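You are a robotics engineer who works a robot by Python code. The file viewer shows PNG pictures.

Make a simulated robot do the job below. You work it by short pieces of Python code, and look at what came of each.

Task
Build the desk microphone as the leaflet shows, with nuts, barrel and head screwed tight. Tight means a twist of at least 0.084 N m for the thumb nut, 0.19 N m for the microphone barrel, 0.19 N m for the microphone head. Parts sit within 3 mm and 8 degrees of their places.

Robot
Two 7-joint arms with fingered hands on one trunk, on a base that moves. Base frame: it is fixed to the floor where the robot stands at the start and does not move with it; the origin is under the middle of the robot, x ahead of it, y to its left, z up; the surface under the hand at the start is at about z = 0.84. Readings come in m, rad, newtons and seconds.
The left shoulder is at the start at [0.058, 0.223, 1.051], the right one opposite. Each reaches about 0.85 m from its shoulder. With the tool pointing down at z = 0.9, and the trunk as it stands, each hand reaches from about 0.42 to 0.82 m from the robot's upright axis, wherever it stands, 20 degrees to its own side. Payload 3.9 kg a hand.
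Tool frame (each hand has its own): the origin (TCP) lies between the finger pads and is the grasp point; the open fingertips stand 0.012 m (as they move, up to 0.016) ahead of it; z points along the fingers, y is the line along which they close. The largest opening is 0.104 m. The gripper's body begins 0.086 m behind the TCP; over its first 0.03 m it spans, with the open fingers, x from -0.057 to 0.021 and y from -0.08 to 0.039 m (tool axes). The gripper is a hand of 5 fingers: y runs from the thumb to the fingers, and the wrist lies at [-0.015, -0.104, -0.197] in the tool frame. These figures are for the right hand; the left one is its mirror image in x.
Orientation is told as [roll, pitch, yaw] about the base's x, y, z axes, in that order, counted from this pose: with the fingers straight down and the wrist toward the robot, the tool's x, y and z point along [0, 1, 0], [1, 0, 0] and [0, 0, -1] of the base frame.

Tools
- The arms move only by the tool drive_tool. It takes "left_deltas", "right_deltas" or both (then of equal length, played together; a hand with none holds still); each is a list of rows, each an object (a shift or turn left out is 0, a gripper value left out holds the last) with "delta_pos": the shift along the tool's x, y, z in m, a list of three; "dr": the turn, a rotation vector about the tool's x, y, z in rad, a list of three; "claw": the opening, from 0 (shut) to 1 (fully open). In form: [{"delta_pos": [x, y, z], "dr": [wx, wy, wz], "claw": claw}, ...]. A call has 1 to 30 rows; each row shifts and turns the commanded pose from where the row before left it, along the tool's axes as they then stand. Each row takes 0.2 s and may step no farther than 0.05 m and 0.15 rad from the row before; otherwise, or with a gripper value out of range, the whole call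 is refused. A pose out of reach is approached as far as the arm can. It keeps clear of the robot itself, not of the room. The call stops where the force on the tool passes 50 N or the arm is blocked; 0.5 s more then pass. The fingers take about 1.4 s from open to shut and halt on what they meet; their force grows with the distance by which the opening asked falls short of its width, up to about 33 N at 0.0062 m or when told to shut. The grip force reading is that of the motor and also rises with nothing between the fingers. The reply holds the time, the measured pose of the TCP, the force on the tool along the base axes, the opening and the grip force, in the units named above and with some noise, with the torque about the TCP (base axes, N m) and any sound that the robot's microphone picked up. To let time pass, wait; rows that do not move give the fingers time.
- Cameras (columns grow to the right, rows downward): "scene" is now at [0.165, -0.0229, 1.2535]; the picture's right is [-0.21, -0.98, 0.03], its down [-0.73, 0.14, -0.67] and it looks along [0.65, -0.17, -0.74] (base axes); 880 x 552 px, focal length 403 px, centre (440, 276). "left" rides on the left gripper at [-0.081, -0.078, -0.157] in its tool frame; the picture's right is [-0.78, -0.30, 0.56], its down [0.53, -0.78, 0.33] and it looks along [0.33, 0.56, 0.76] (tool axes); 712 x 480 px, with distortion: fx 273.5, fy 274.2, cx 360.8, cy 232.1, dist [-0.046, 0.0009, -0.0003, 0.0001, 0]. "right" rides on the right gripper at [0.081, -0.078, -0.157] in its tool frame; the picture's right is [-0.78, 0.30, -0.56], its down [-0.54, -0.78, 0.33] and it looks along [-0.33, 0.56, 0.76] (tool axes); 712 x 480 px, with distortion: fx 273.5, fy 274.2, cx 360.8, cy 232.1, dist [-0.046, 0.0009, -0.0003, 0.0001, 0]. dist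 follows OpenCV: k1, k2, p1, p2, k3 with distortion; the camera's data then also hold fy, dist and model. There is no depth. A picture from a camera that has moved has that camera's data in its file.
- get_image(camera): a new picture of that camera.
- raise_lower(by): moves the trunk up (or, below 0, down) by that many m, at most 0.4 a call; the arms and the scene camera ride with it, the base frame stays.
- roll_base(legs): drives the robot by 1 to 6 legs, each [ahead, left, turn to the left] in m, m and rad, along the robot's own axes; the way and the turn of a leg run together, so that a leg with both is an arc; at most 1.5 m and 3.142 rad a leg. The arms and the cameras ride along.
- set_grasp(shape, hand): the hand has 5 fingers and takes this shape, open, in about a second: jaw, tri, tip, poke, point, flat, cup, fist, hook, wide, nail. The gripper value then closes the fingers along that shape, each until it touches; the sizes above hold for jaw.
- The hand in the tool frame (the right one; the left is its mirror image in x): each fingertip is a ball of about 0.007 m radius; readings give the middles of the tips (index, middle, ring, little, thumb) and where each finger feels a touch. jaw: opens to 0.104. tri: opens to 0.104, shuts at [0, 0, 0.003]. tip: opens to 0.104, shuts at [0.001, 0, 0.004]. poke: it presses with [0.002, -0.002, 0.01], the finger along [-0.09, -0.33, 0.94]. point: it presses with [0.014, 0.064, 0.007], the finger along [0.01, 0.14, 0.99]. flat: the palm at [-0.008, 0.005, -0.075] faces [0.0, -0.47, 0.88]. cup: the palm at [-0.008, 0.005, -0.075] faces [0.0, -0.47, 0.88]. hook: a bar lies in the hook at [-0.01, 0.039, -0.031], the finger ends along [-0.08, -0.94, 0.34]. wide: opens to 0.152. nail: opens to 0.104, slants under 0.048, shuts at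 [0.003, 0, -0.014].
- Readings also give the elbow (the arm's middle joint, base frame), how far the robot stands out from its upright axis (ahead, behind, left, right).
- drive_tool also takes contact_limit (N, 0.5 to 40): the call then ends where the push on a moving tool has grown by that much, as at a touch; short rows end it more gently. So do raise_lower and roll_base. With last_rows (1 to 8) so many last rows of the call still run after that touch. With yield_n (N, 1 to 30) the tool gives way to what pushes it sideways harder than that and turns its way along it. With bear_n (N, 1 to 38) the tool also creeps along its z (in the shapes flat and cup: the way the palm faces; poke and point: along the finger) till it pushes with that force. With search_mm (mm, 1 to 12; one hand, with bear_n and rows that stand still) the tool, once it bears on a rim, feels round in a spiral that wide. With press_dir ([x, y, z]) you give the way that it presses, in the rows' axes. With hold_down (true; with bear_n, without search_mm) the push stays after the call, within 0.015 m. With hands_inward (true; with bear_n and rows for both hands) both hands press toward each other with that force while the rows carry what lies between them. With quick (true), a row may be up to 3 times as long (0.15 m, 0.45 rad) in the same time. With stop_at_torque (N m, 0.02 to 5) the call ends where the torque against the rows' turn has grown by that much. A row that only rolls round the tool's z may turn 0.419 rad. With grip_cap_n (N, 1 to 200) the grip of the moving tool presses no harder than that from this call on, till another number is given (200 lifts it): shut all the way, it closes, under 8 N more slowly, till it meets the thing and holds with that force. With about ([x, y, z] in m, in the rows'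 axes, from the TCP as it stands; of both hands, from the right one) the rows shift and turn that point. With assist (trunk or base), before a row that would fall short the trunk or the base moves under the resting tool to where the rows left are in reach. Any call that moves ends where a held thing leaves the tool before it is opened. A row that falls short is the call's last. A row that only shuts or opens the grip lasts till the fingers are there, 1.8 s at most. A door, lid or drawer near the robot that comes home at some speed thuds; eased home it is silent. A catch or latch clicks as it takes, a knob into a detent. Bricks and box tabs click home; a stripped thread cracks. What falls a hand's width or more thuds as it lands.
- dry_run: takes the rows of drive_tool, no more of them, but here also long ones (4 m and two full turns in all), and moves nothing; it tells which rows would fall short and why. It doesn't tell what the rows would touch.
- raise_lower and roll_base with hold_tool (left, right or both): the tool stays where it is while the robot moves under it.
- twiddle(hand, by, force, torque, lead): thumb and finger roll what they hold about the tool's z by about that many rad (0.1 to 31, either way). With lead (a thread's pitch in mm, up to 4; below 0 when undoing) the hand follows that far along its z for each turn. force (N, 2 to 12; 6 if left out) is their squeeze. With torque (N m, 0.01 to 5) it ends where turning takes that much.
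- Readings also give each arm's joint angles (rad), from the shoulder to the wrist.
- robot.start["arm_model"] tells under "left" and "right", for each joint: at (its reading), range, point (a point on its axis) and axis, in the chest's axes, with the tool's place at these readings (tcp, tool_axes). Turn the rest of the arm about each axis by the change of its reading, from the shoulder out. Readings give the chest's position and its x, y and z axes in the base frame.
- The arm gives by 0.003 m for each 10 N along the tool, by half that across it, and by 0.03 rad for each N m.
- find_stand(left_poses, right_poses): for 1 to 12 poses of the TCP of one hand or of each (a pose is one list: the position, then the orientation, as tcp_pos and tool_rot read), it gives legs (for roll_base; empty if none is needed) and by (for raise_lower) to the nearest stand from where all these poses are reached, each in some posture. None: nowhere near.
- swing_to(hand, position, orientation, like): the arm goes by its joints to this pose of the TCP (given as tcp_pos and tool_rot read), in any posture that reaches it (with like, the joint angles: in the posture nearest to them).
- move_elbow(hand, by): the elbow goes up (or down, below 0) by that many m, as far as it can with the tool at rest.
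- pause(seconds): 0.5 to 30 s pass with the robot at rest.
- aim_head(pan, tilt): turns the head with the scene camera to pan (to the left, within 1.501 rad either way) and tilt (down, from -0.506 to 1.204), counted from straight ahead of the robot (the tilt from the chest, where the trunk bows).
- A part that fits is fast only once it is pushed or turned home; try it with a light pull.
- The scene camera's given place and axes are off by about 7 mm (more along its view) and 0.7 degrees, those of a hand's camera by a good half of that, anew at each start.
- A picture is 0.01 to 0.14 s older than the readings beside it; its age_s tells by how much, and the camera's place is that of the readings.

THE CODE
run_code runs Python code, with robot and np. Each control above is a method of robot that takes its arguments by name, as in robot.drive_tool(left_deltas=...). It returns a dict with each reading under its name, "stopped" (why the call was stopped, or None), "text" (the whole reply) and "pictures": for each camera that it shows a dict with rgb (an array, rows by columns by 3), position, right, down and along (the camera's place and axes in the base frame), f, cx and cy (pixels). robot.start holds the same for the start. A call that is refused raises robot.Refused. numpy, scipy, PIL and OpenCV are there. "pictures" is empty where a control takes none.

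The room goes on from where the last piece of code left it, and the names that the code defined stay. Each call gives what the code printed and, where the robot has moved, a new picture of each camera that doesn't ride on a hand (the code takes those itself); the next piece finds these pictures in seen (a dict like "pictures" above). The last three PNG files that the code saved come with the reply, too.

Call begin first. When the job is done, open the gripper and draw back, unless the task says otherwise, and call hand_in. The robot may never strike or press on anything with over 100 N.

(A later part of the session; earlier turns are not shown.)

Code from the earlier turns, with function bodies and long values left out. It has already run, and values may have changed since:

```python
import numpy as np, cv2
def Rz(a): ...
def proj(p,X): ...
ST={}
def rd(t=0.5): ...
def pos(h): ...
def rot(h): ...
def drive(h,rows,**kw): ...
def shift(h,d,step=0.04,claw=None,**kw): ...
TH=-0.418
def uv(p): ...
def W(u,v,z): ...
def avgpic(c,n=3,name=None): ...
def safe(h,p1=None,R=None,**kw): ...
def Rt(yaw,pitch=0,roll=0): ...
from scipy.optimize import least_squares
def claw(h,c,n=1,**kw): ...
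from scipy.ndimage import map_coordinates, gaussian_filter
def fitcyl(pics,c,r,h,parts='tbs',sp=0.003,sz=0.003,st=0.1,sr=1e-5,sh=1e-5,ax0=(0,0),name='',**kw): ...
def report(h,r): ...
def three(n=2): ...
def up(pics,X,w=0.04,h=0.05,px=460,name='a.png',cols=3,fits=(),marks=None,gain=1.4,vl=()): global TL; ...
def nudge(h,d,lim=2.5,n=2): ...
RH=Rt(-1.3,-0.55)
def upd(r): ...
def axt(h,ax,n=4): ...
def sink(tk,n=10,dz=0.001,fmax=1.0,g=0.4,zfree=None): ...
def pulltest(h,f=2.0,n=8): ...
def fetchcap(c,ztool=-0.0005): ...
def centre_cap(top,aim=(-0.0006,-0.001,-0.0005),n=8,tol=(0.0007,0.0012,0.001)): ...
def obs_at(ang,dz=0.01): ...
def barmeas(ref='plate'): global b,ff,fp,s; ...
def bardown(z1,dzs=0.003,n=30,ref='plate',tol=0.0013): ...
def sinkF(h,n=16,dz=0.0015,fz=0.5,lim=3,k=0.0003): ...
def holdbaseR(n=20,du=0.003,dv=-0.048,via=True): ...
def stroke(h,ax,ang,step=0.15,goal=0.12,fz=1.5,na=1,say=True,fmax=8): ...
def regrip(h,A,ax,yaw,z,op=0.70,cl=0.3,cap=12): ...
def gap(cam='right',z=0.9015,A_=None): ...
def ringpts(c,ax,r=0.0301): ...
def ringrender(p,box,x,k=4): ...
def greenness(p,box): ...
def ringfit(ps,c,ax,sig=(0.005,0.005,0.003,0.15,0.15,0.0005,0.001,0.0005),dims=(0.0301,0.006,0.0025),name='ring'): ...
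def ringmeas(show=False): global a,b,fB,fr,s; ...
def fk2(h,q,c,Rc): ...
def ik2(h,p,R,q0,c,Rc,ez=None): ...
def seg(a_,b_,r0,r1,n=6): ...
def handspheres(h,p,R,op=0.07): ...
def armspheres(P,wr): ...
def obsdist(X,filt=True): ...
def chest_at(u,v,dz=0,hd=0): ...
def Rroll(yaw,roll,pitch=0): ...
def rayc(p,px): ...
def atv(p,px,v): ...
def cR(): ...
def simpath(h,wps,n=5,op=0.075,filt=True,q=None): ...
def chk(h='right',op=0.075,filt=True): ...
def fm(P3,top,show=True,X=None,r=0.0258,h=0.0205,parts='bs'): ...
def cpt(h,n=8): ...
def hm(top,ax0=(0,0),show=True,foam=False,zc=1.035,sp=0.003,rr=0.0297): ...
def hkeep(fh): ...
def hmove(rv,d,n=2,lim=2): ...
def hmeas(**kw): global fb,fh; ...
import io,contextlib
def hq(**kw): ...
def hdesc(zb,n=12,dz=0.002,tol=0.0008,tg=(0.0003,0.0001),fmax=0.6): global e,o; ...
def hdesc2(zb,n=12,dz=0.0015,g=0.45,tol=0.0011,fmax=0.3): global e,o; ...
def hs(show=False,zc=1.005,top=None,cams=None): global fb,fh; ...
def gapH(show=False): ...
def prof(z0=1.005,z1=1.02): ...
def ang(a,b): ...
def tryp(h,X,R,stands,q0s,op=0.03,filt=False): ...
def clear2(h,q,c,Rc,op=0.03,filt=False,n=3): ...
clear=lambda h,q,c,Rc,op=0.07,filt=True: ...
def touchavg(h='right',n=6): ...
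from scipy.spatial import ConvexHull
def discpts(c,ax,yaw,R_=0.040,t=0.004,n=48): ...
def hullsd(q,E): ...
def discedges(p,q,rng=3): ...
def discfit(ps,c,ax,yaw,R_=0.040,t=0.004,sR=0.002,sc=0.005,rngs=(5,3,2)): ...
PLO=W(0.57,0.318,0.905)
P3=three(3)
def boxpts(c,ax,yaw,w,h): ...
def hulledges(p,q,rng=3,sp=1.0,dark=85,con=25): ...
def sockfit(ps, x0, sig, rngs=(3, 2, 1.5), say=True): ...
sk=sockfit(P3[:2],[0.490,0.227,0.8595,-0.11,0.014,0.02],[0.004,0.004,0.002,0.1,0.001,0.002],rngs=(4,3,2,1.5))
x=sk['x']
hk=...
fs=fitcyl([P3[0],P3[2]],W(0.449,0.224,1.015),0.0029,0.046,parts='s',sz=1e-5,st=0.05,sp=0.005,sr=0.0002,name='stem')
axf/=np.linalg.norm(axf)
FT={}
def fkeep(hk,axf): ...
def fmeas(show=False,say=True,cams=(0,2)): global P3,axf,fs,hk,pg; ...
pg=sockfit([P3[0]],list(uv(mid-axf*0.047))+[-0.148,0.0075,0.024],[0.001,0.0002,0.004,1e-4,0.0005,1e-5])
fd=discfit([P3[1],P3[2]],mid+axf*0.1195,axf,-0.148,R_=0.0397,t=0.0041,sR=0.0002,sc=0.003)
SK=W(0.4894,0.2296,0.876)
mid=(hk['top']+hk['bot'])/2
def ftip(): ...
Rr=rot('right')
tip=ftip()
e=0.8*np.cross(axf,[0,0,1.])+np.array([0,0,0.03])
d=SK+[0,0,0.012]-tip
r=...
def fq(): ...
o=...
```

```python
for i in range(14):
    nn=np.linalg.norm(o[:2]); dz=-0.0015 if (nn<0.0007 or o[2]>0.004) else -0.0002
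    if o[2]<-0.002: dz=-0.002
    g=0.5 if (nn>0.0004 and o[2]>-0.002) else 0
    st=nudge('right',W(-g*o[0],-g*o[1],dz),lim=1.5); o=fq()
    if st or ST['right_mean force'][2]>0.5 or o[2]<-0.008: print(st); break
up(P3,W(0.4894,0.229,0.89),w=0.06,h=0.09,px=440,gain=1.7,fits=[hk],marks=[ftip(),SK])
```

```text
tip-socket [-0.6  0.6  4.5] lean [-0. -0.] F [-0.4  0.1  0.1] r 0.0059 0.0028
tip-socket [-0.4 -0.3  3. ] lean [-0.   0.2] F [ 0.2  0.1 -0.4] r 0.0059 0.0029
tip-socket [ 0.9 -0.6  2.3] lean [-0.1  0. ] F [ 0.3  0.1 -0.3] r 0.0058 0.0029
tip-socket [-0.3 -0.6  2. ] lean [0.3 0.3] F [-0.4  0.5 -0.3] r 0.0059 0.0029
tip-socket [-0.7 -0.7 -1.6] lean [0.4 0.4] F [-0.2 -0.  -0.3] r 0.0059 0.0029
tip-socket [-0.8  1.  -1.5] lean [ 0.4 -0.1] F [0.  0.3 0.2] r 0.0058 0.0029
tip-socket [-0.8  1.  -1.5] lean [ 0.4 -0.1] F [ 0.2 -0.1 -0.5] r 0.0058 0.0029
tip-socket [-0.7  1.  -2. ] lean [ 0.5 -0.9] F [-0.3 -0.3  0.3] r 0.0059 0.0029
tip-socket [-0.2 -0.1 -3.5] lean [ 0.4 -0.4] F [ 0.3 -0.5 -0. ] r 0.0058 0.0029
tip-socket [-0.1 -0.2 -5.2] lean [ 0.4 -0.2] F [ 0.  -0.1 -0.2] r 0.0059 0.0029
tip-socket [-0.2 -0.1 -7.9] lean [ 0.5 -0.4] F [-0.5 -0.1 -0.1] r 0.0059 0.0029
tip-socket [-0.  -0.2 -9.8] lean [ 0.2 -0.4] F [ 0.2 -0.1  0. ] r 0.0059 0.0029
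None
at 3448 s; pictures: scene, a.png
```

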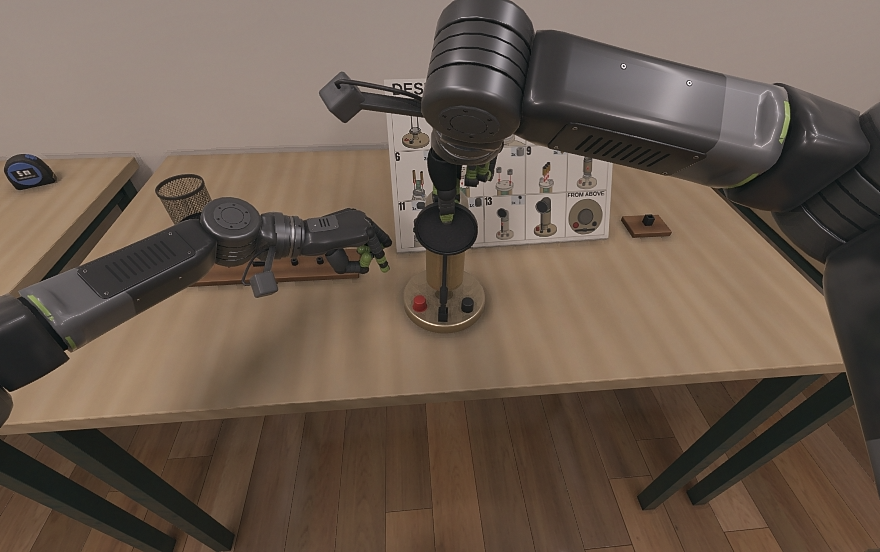

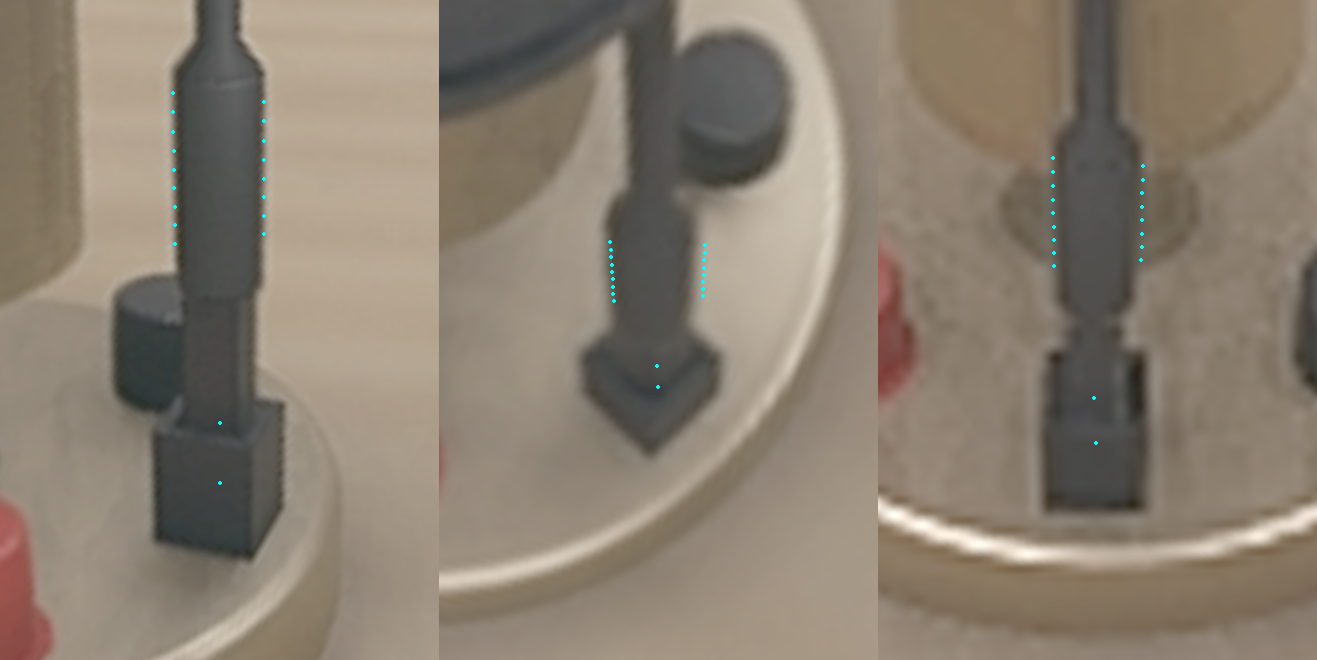

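```python
for i in range(8):
    st=nudge('right',W(0,0,-0.0015),lim=1.5); o=fq()
    if st or ST['right_mean force'][2]>0.6: print(st); break
r=drive('right',[{}]*8,bear_n=3,press_dir=[float(x) for x in rot('right').T@np.array([0,0,-1.])]); report('right',r); rd(); o=fq()
print(ST['right_touch'])
up(P3,W(0.4894,0.229,0.89),w=0.06,h=0.09,px=440,gain=1.7,fits=[hk],marks=[ftip(),SK])
```

```text
tip-socket [ -0.2  -0.1 -10.8] lean [ 0.3 -0.5] F [-0.5 -0.4 -0.3] r 0.0058 0.0029
tip-socket [ -0.2  -0.1 -12.3] lean [ 0.4 -0.6] F [ 0.1  0.  -0.6] r 0.0058 0.0029
tip-socket [ -0.2   0.1 -14.7] lean [ 0.2 -0.5] F [ 0.1  0.  -0.4] r 0.0058 0.0029
tip-socket [ -0.2  -0.1 -15.3] lean [ 0.2 -0.6] F [ 0.2  0.1 -0.2] r 0.0059 0.0029
tip-socket [ -0.2   0.  -17.5] lean [ 0.4 -0.5] F [-0.1 -0.1 -0.1] r 0.0058 0.0029
tip-socket [ -0.2   0.  -17.1] lean [ 0.5 -0.4] F [-0.3 -0.1  0.4] r 0.0058 0.0029
stopped in row 2 (right hand): the force on the tool changed by as much as was asked; the commanded pose now lies on the row's line, as far along as the tool got
None ['stops so far: 1']
at [0.4928 0.2285 1.0541] rpy [ 0.008 -0.044 -0.539] F [-0.2 -0.2  2.9] w 0.0 g 10.4
tip-socket [ -0.1  -0.1 -17.3] lean [ 0.5 -0.1] F [-0.2  0.3  2.8] r 0.0058 0.0029
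[[0.0098, -0.0001, 0.003], [-0.0081, -0.0018, 0.004], None, None, [0.0002, -0.0036, 0.0026]]
at 3459 s; pictures: scene, a.png
```

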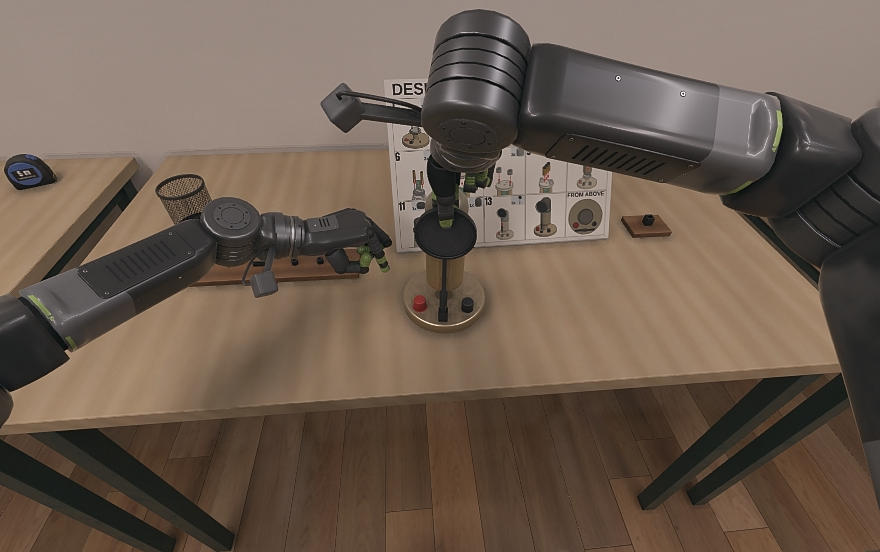

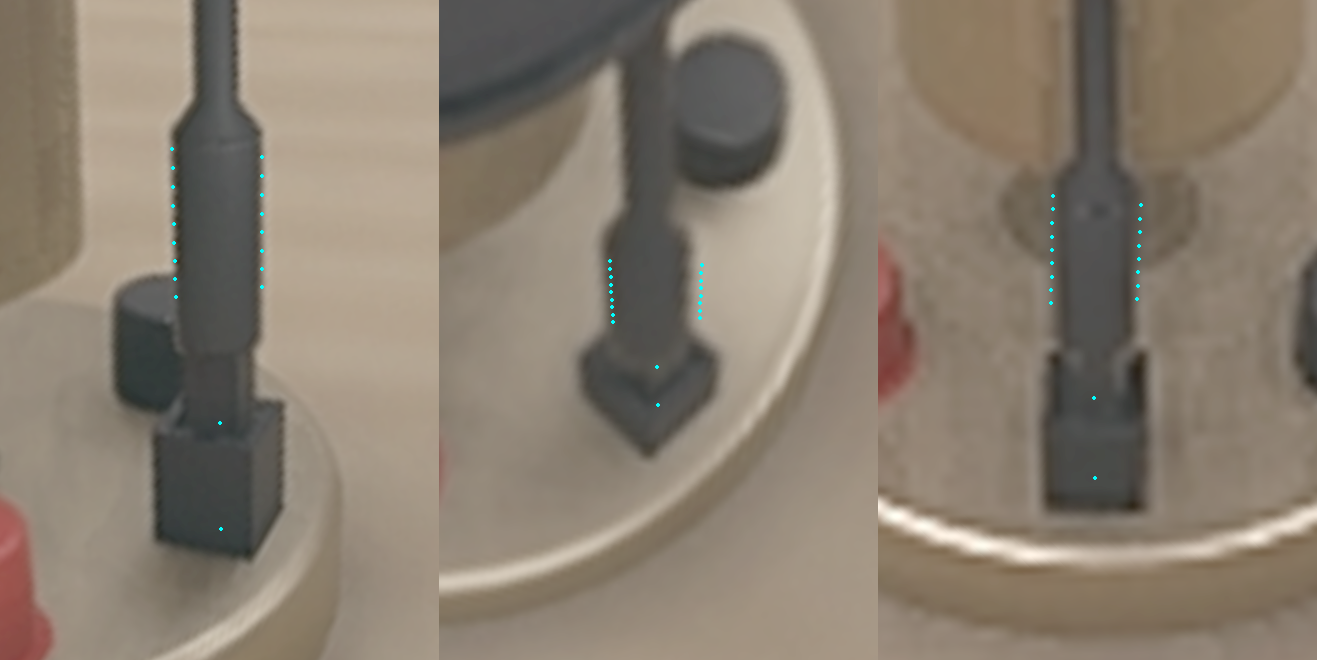

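```python
claw('right',0.0,n=2,grip_cap_n=16)
r=drive('right',[{}]*10,bear_n=6,press_dir=[float(x) for x in rot('right').T@np.array([0,0,-1.])]); report('right',r); print([l for l in r['text'].split('\n') if 'heard' in l]); rd(); o=fq()
print(ST['right_touch'])
up(P3,W(0.4894,0.229,0.89),w=0.06,h=0.09,px=440,gain=1.7,fits=[hk],marks=[ftip(),SK])
```

```text
None ['stops so far: 1']
at [0.493  0.2286 1.0538] rpy [ 0.01  -0.047 -0.538] F [ 0.1 -0.1  6.2] w 0.0 g 15.7
[]
tip-socket [ -0.3  -0.3 -18.2] lean [0.6 0.1] F [ 0.4 -0.   5.9] r 0.0058 0.0029
[[0.01, -0.0007, 0.0034], [-0.008, -0.0005, 0.0038], None, None, [0.0011, -0.0034, 0.0032]]
at 3463 s; pictures: scene, a.png
```

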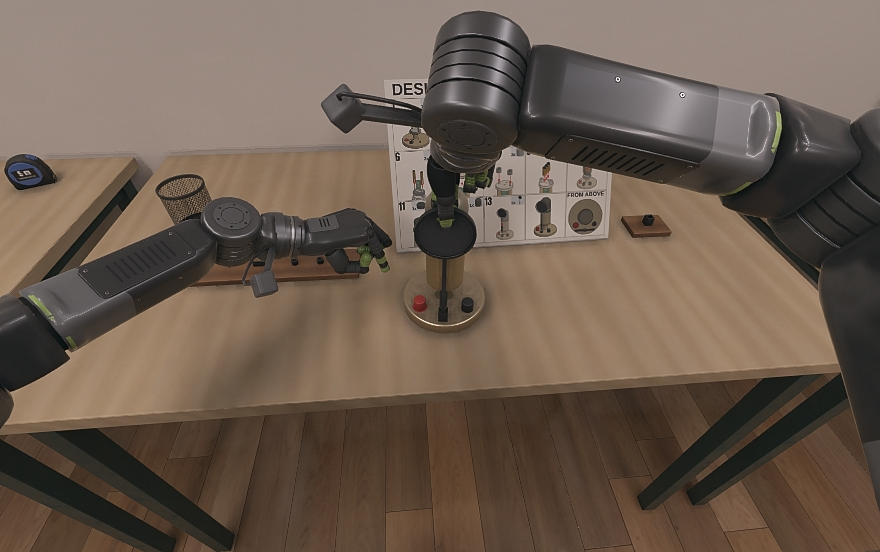

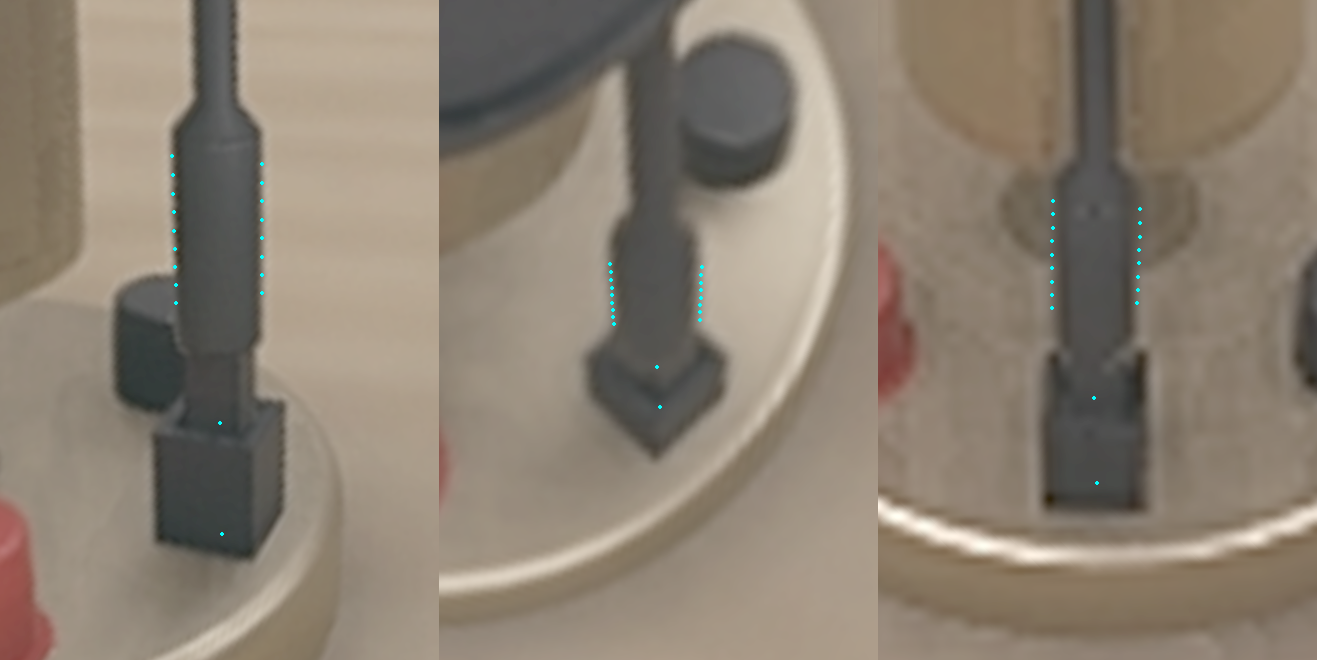

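```python
for i in range(9):
    drive('right',[{'delta_pos':[float(x) for x in rot('right').T@np.array([0,0,0.0008])]},{},{},{}]); F=uv(np.array(ST['right_mean force'])); print(pos('right')[2],F.round(1))
    if F[2]<-1.5 or pos('right')[2]>1.0572: break
o=fq()
up(P3,W(0.4894,0.229,0.89),w=0.06,h=0.09,px=440,gain=1.7,fits=[hk],marks=[ftip(),SK])
```

```text
1.0534 [ 0.2 -0.   2.8]
1.0534 [-0.  -0.1  3.3]
1.0539 [-0.1 -0.1  1.5]
1.0537 [ 0.2 -0.2  0.6]
1.0545 [ 0.1 -0.6 -0.3]
1.0553 [ 0.3 -0.1 -0.5]
1.0552 [ 0.2 -0.  -0.4]
1.0554 [-0.2 -0.3  0.1]
1.0575 [-0.  -0.1 -0.1]
tip-socket [ -0.2  -0.3 -13.9] lean [ 0.9 -0.3] F [-0.  -0.1 -0.1] r 0.0059 0.0029
at 3471 s; pictures: scene, a.png
```

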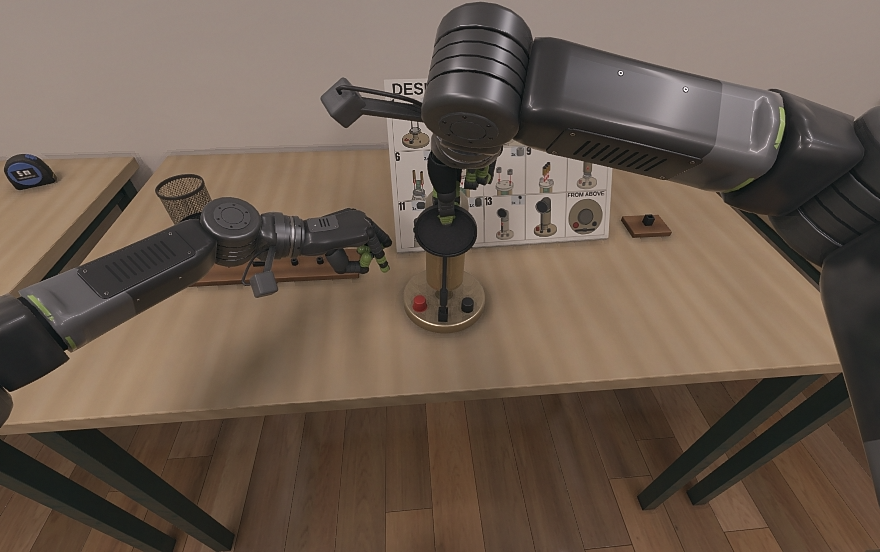

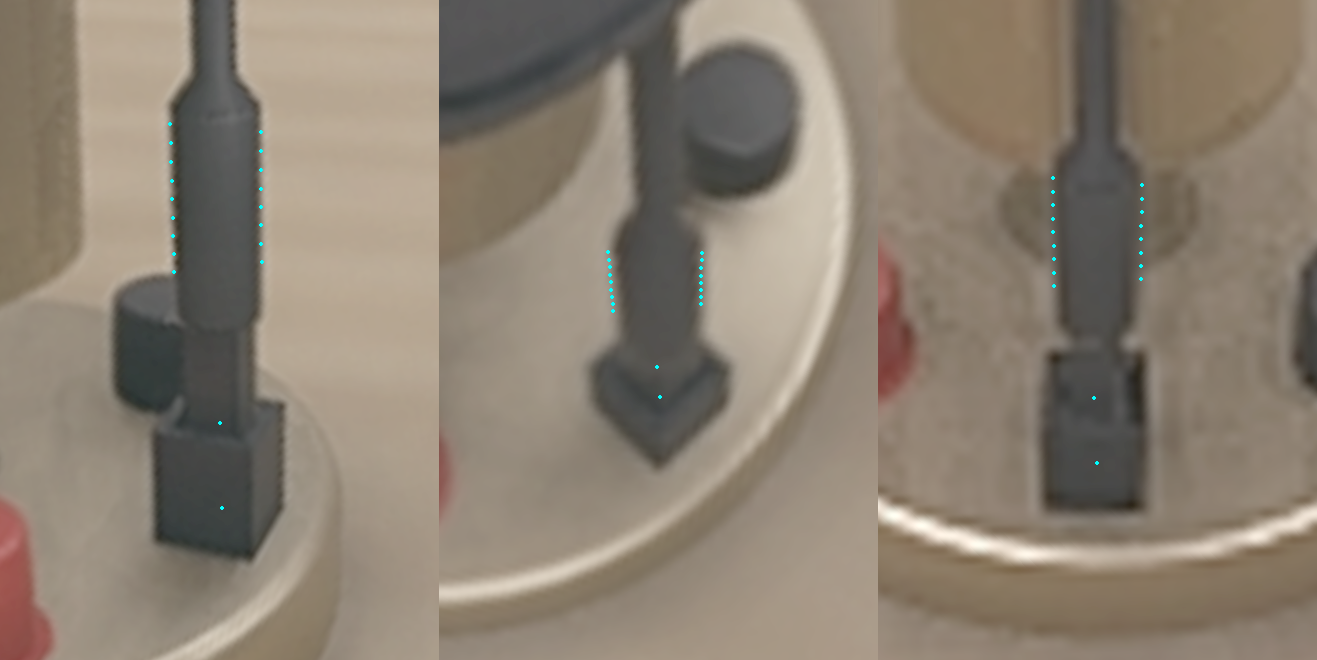

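```python
claw('right',0.0,n=2,grip_cap_n=22)
nudge('right',W(-0.0015,0.0004,-0.002),lim=1.5); o=fq()
nudge('right',W(0,0,-0.002),lim=1.5); o=fq()
pdn=lambda:[float(x) for x in rot('right').T@np.array([0,0,-1.])]
for f_ in (5,9,13):
    r=drive('right',[{}]*10,bear_n=f_,press_dir=pdn()); print(f_,r['stopped'],[l for l in r['text'].split('\n') if 'heard' in l]); rd(); o=fq()
print(ST['right_touch'])
up(P3,W(0.4894,0.229,0.89),w=0.06,h=0.09,px=440,gain=1.7,fits=[hk],marks=[ftip(),SK])
```

```text
tip-socket [ -0.1  -0.1 -14.8] lean [ 0.2 -0.9] F [ 0.4  0.2 -0.7] r 0.0058 0.0029
tip-socket [ -0.3   0.1 -17.9] lean [ 0.4 -0.7] F [ 0.1 -0.4  0.1] r 0.0058 0.0029
5 None []
tip-socket [ -0.2  -0.2 -18.8] lean [ 0.5 -0.1] F [ 0.1 -0.1  3.8] r 0.0058 0.0029
9 None []
tip-socket [ -0.1  -0.  -19.7] lean [ 0.1 -0. ] F [-0.2  0.   9. ] r 0.0058 0.0029
13 None []
tip-socket [ -0.1  -0.3 -19.6] lean [ 0.4 -0. ] F [ 0.1 -0.3 13.6] r 0.0058 0.0029
[[0.0106, -0.0016, 0.0033], [-0.0092, -0.0005, 0.004], None, None, [0.0004, -0.0033, 0.0031]]
at 3484 s; pictures: scene, a.png
```

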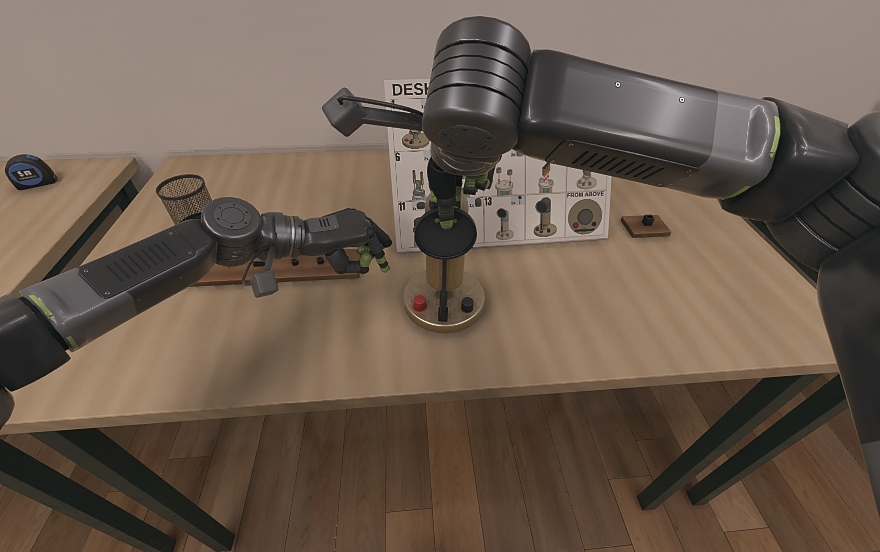

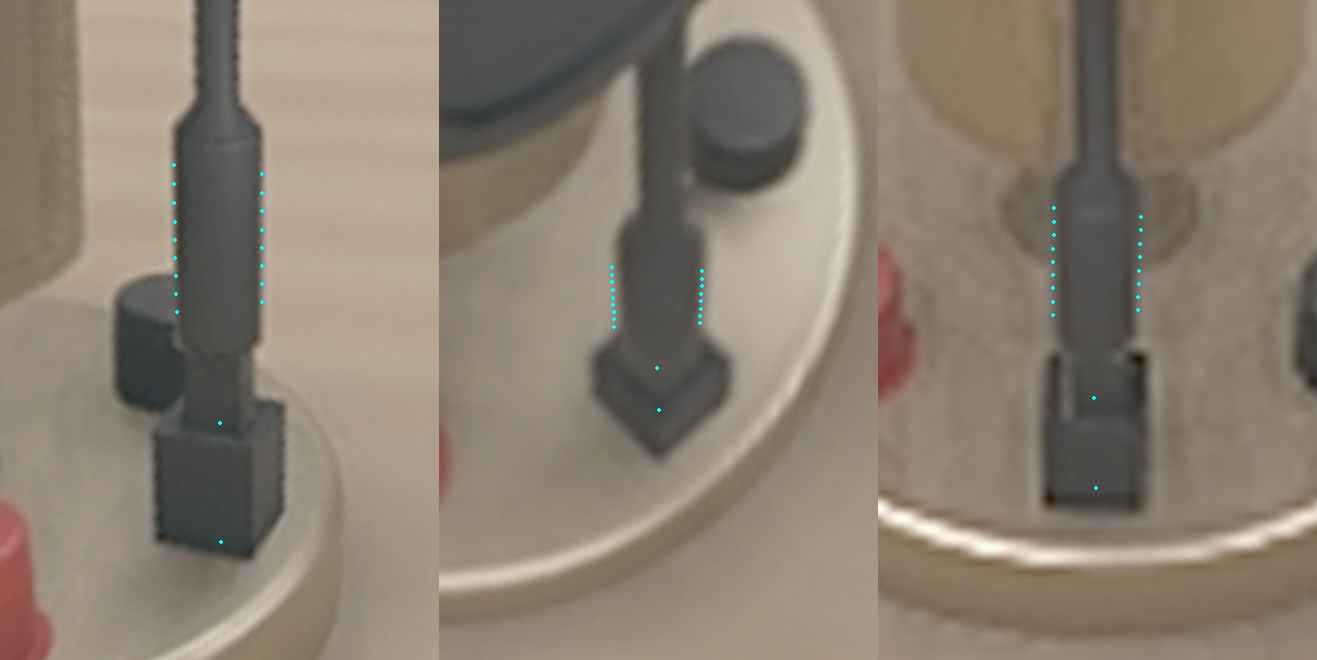

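```python
r=drive('right',[{}]*10,bear_n=4,press_dir=pdn()); rd()
r=drive('right',[{}]*10,bear_n=1.5,press_dir=pdn()); rd()
claw('right',0.0,n=2,grip_cap_n=10); claw('right',0.0,n=2,grip_cap_n=4); rd(); o=fq()
le=uv(axf)[:2]
if np.linalg.norm(le)>0.007:
    nudge('right',W(-0.15*le[0],-0.15*le[1],0),lim=2); o=fq()
claw('right',0.0,n=2,grip_cap_n=2); rd(); o=fq()
```

```text
tip-socket [ -0.   -0.3 -19.1] lean [ 0.1 -0.3] F [0.2 0.1 2. ] r 0.0058 0.0029
tip-socket [ -0.   -0.3 -19.1] lean [ 0.2 -0.3] F [0.3 0.  2.2] r 0.0058 0.0029
at 3494 s; pictures: scene
```

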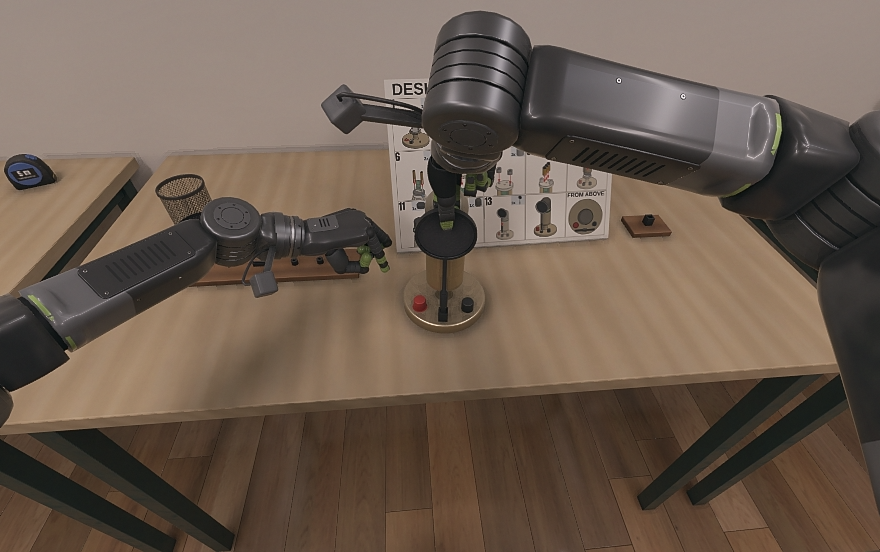

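```python
nudge('right',W(0,0,0.0006),lim=2); print(uv(np.array(ST['right_mean force'])).round(1))
for c in (0.04,0.08,0.13):
    r=claw('right',c,n=2); rd(); print(c,ST['right_grip_width'],ST['right_touch'],r['stopped'])
def freefit():
    global P3,hk,fs,axf
    P3=three(3); ps=[P3[0],P3[2]]
    with contextlib.redirect_stdout(io.StringIO()):
        hk=fitcyl(ps,W(0.4894,0.2294,0.916),0.00575,0.026,parts='s',sz=1e-5,st=0.04,sp=0.004,sr=0.0001,name='handle')
        fs=fitcyl(ps,hk['top']+hk['ax']*0.056,0.0029,0.046,parts='s',sz=1e-5,st=0.04,sp=0.004,sr=0.0001,name='stem')
    axf=(fs['top']+fs['bot'])/2-(hk['top']+hk['bot'])/2; axf/=np.linalg.norm(axf)
    print('handle',uv((hk['top']+hk['bot'])/2).round(4),'lean',np.degrees(uv(axf)[:2]).round(2),np.degrees(uv(fs['ax'])[:2]).round(2))
freefit()
tips=[pos('right')+rot('right')@np.array(t) for t in ST['right_fingertips']]; print([(uv(t)*1000).round(1) for t in tips])
up(P3,W(0.495,0.229,1.04),w=0.11,h=0.11,px=460,gain=1.5)
```

```text
[-0.3 -0.1  1. ]
0.04 0.0021 None None
0.08 0.0095 None None
0.13 0.0137 [None, [-0.0072, 0.031, 0.0019], None, None, None] None
handle [0.489  0.2295 0.903 ] lean [-0.58 -0.2 ] [-0.99  0.92]
[array([ 505.4,  235.3, 1049. ]), array([ 504.6,  216.6, 1048.6]), array([ 478.4,  203.6, 1107.7]), array([ 476.1,  191.9, 1113.9]), array([ 477.4,  228.6, 1049.3])]
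at 3500 s; pictures: scene, a.png
```

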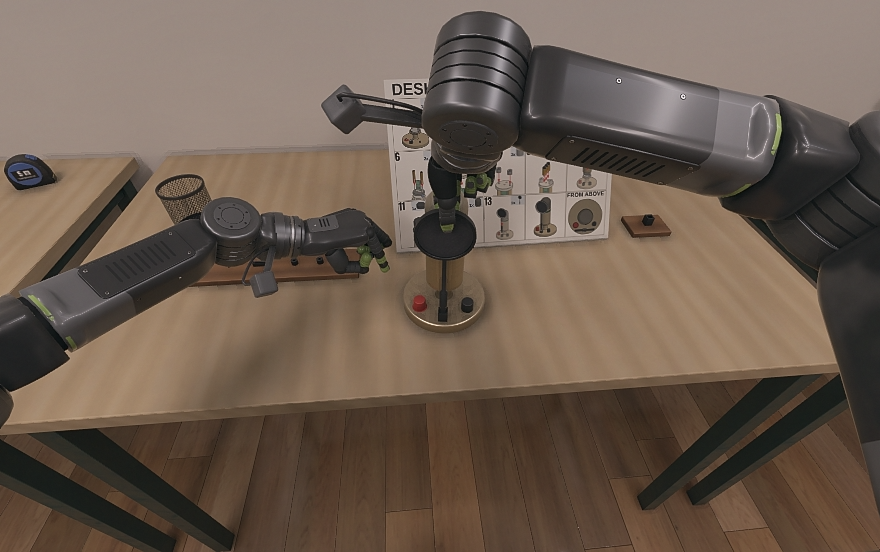

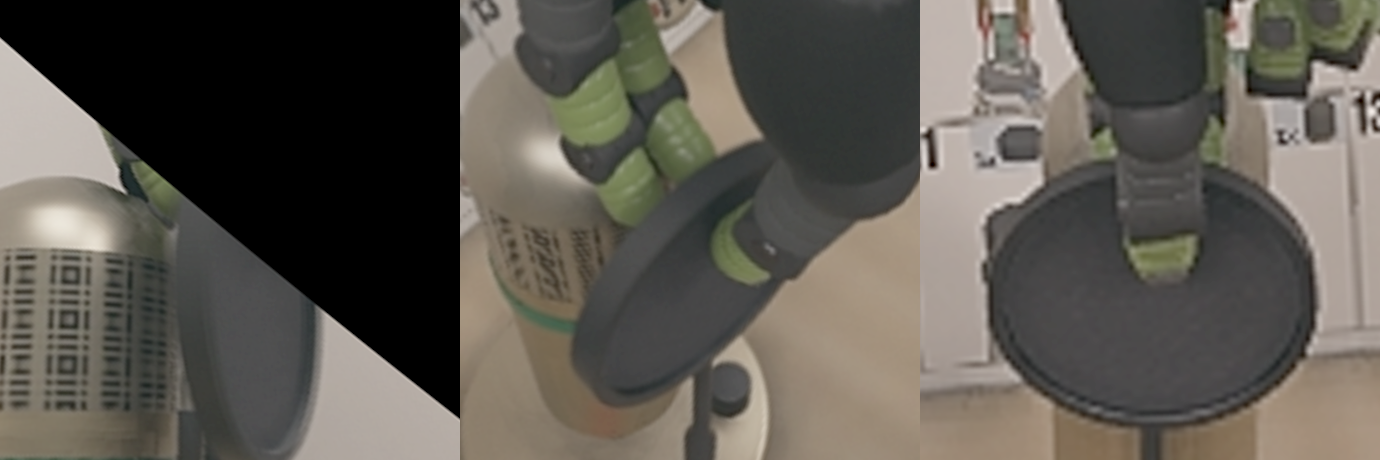

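```python
rd(1.0); print(uv(np.array(ST['right_mean force'])).round(1)); freefit()
nudge('right',W(-0.002,0.0003,0.003),lim=2); print(ST['right_touch'],uv(pos('right')).round(4),uv(np.array(ST['right_mean force'])).round(1))
claw('right',0.18,n=2); nudge('right',W(-0.0005,0,0.003),lim=2); print(ST['right_touch'],uv(pos('right')).round(4))
claw('right',0.24,n=2); rd(); print(ST['right_touch']); freefit()
shift('right',[0,0,0.035],step=0.005,contact_limit=2); rd(2.0); print(ST['right_touch'],uv(pos('right')).round(4)); freefit()
up(P3,W(0.5,0.229,0.97),w=0.16,h=0.26,px=400,gain=1.4,fits=[hk,fs])
```

```text
[-1.1 -0.8  1.1]
handle [0.4894 0.2294 0.903 ] lean [ 0.04 -0.01] [-0.32  0.76]
None [0.49   0.2281 1.0544] [-0.3 -0.2  0. ]
None [0.4882 0.2271 1.0575]
None
handle [0.4894 0.2293 0.903 ] lean [0.01 0.2 ] [-0.25  0.45]
None [0.489  0.2284 1.0926]
handle [0.4894 0.2293 0.903 ] lean [0.01 0.2 ] [-0.2   0.32]
at 3510 s; pictures: scene, a.png
```

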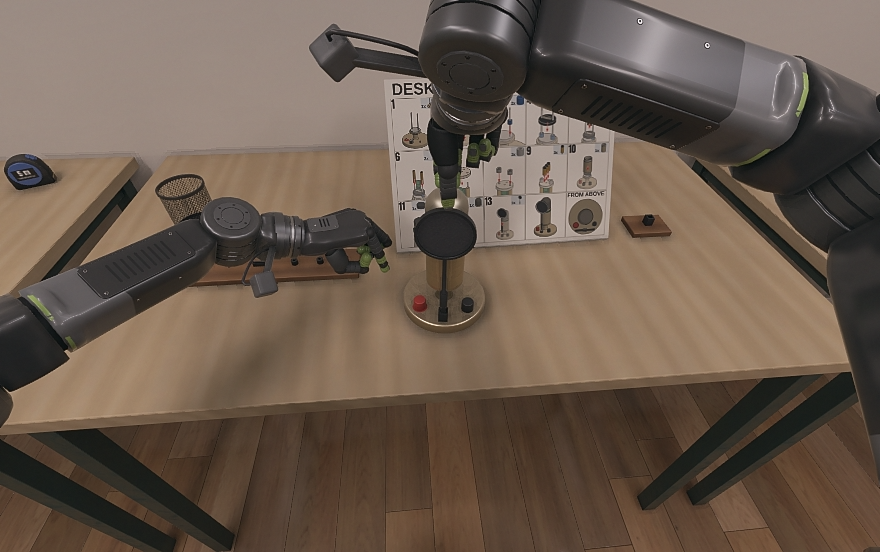

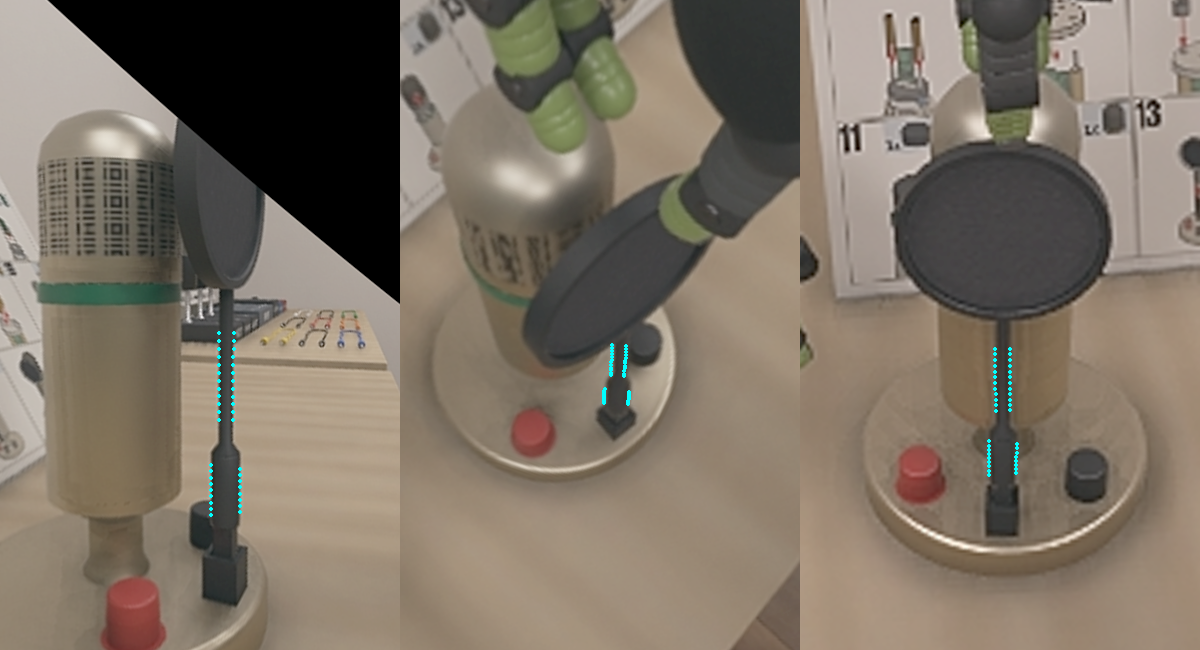

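```python
shift('right',[0,0,0.03],step=0.01); rd()
P3=three(3)
fd=discfit([P3[1],P3[2]],W(0.4894,0.2294,1.024),np.array([0,0,1.]),-0.148,R_=0.0397,t=0.0041,sR=0.0002,sc=0.003)
fdL=discfit([P3[0]],W(0.4894,0.2294,1.024),np.array([0,0,1.]),-0.148,R_=0.0397,t=0.0041,sR=0.0002,sc=0.002)
up(P3,W(0.4894,0.229,1.02),w=0.12,h=0.12,px=440,gain=1.4,fits=[fd],name='b.png')
safe('right',W(0.40,0.03,1.15),Rt(0.3),step=0.025); chk(op=0.03,filt=False)
safe('left',PLO+W(0,0.05,0.05),RH,step=0.02); chk('left',0.02,False)
safe('left',W(0.48,0.48,1.06),RH,step=0.025); chk('left',0.02,False)
safe('left',W(0.36,0.55,1.14),Rt(-0.6,-0.2)); chk('left',0.02,False)
upd(robot.set_grasp(shape='jaw',hand='left')); upd(robot.set_grasp(shape='jaw',hand='right'))
claw('left',1.0); claw('right',1.0); rd(2.0)
print(ST['left_grip_width'],ST['right_grip_width'],ST['left_touch'],ST['right_touch'])
sc=avgpic('scene',4)
up([sc],W(0.56,0.17,0.95),w=0.50,h=0.34,px=1200,name='c.png')
```

```text
disc [0.4898 0.2295 1.0249] yaw -0.141 R 0.0399 t 0.0040 [28, 37] med 0.2213909924051478
disc [0.4896 0.2291 1.0242] yaw -0.142 R 0.0397 t 0.0041 [18] med 0.1840278147294896
R t=3516 p [ 0.3776 -0.1351  1.1521] rpy [ 0.002  0.001 -0.121] F [-1.1, 0.5, 0.0] T [0.0, -0.01, 0.02] w 0.0216 g 0.1 | stop: None
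  at [0.4003 0.0301 1.1519] elb [ 0.166 -0.221  1.18 ] [(0.254, 'palm-mic'), (0.335, 'upper-table'), (0.337, 'wrist-mic')] F [ 0.2 -0.4  0.2]
L t=3518 p [0.6709 0.1053 0.9542] rpy [-0.001 -0.546 -1.717] F [0.2, -1.2, -0.1] T [-0.03, -0.03, 0.01] w 0.0 g 0.0 | stop: None
  at [0.5703 0.3684 0.954 ] elb [0.267 0.706 1.079] [(0.125, 'palm-mic'), (0.144, 'palm-table'), (0.146, 'fing-leaf')] F [-0.2 -0.1 -0.4]
L t=3521 p [0.6319 0.2433 1.0569] rpy [-0.003 -0.556 -1.721] F [0.5, 0.5, -0.1] T [-0.01, 0.01, 0.02] w 0.0 g 0.1 | stop: None
  at [0.4788 0.4789 1.057 ] elb [0.173 0.793 1.126] [(0.245, 'palm-table'), (0.259, 'fore-table'), (0.264, 'wrist-table')] F [-0.   0.2 -0.2]
L t=3524 p [0.5507 0.3586 1.1437] rpy [ 0.002 -0.202 -1.014] F [-0.7, 0.7, 0.9] T [0.01, 0.02, 0.0] w 0.0 g 0.1 | stop: None
  off by 0.0045 m 0.005 rad
  at [0.3579 0.5512 1.1436] elb [0.065 0.83  1.17 ] [(0.36, 'palm-table'), (0.379, 'palm-mic'), (0.385, 'upper-table')] F [ 0.  -0.   0.1]
0.0979 0.0979 None None
at 3529 s; pictures: scene, b.png, c.png
```

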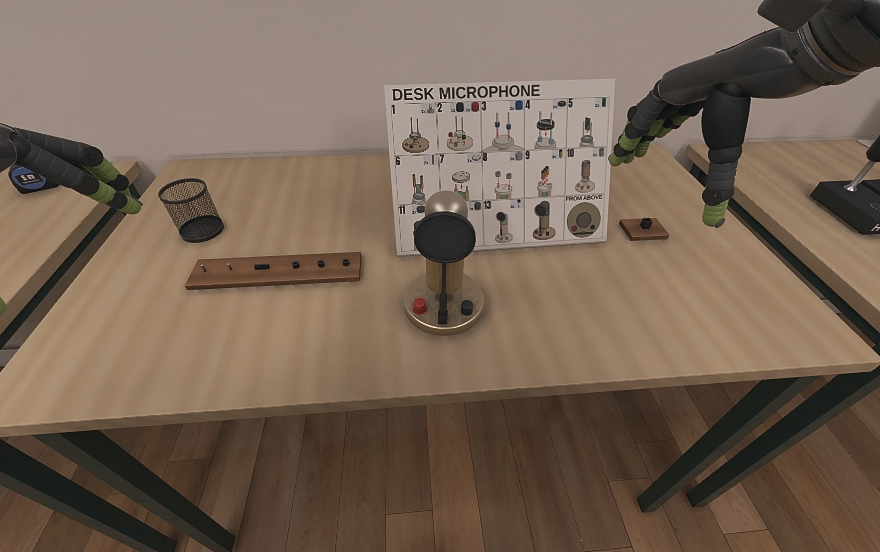

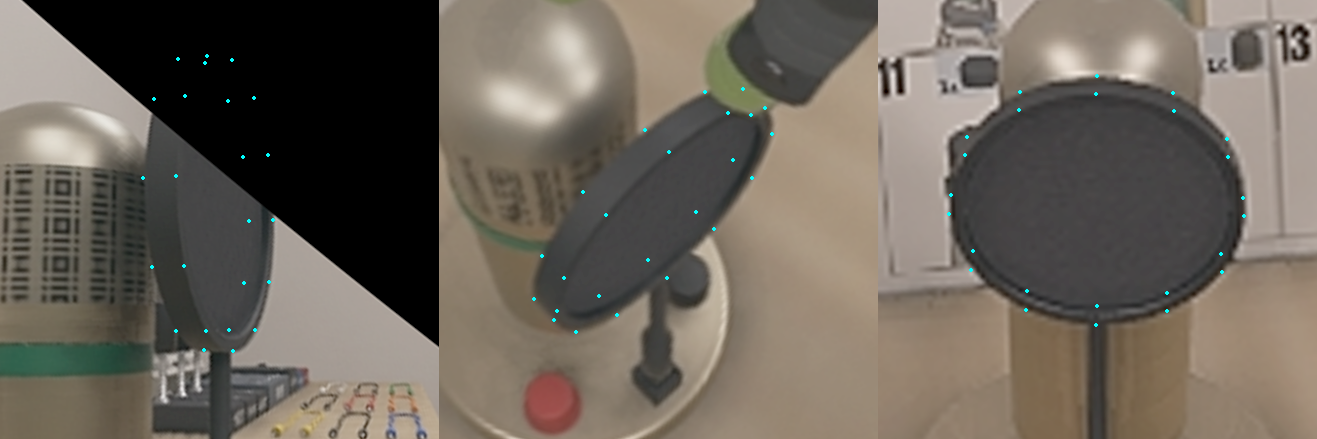

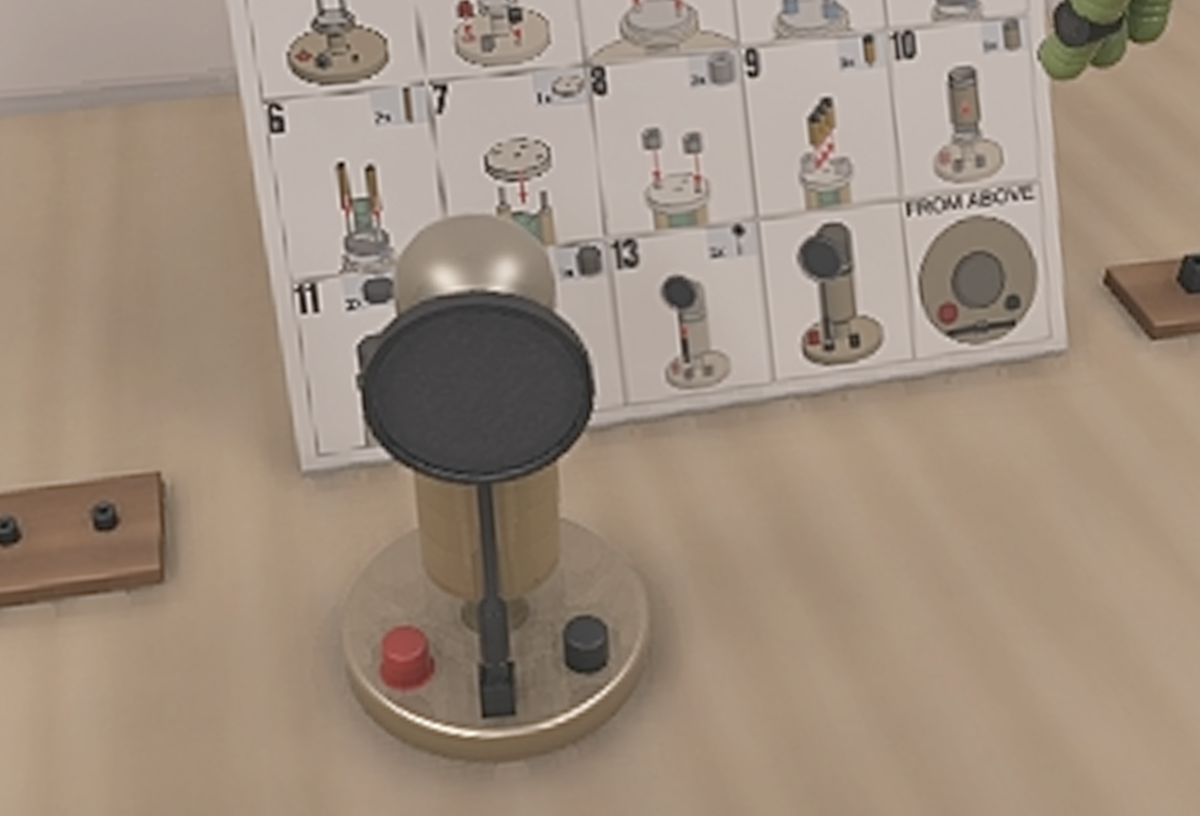

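Request:
hand_in()

```text
Handed in.
```

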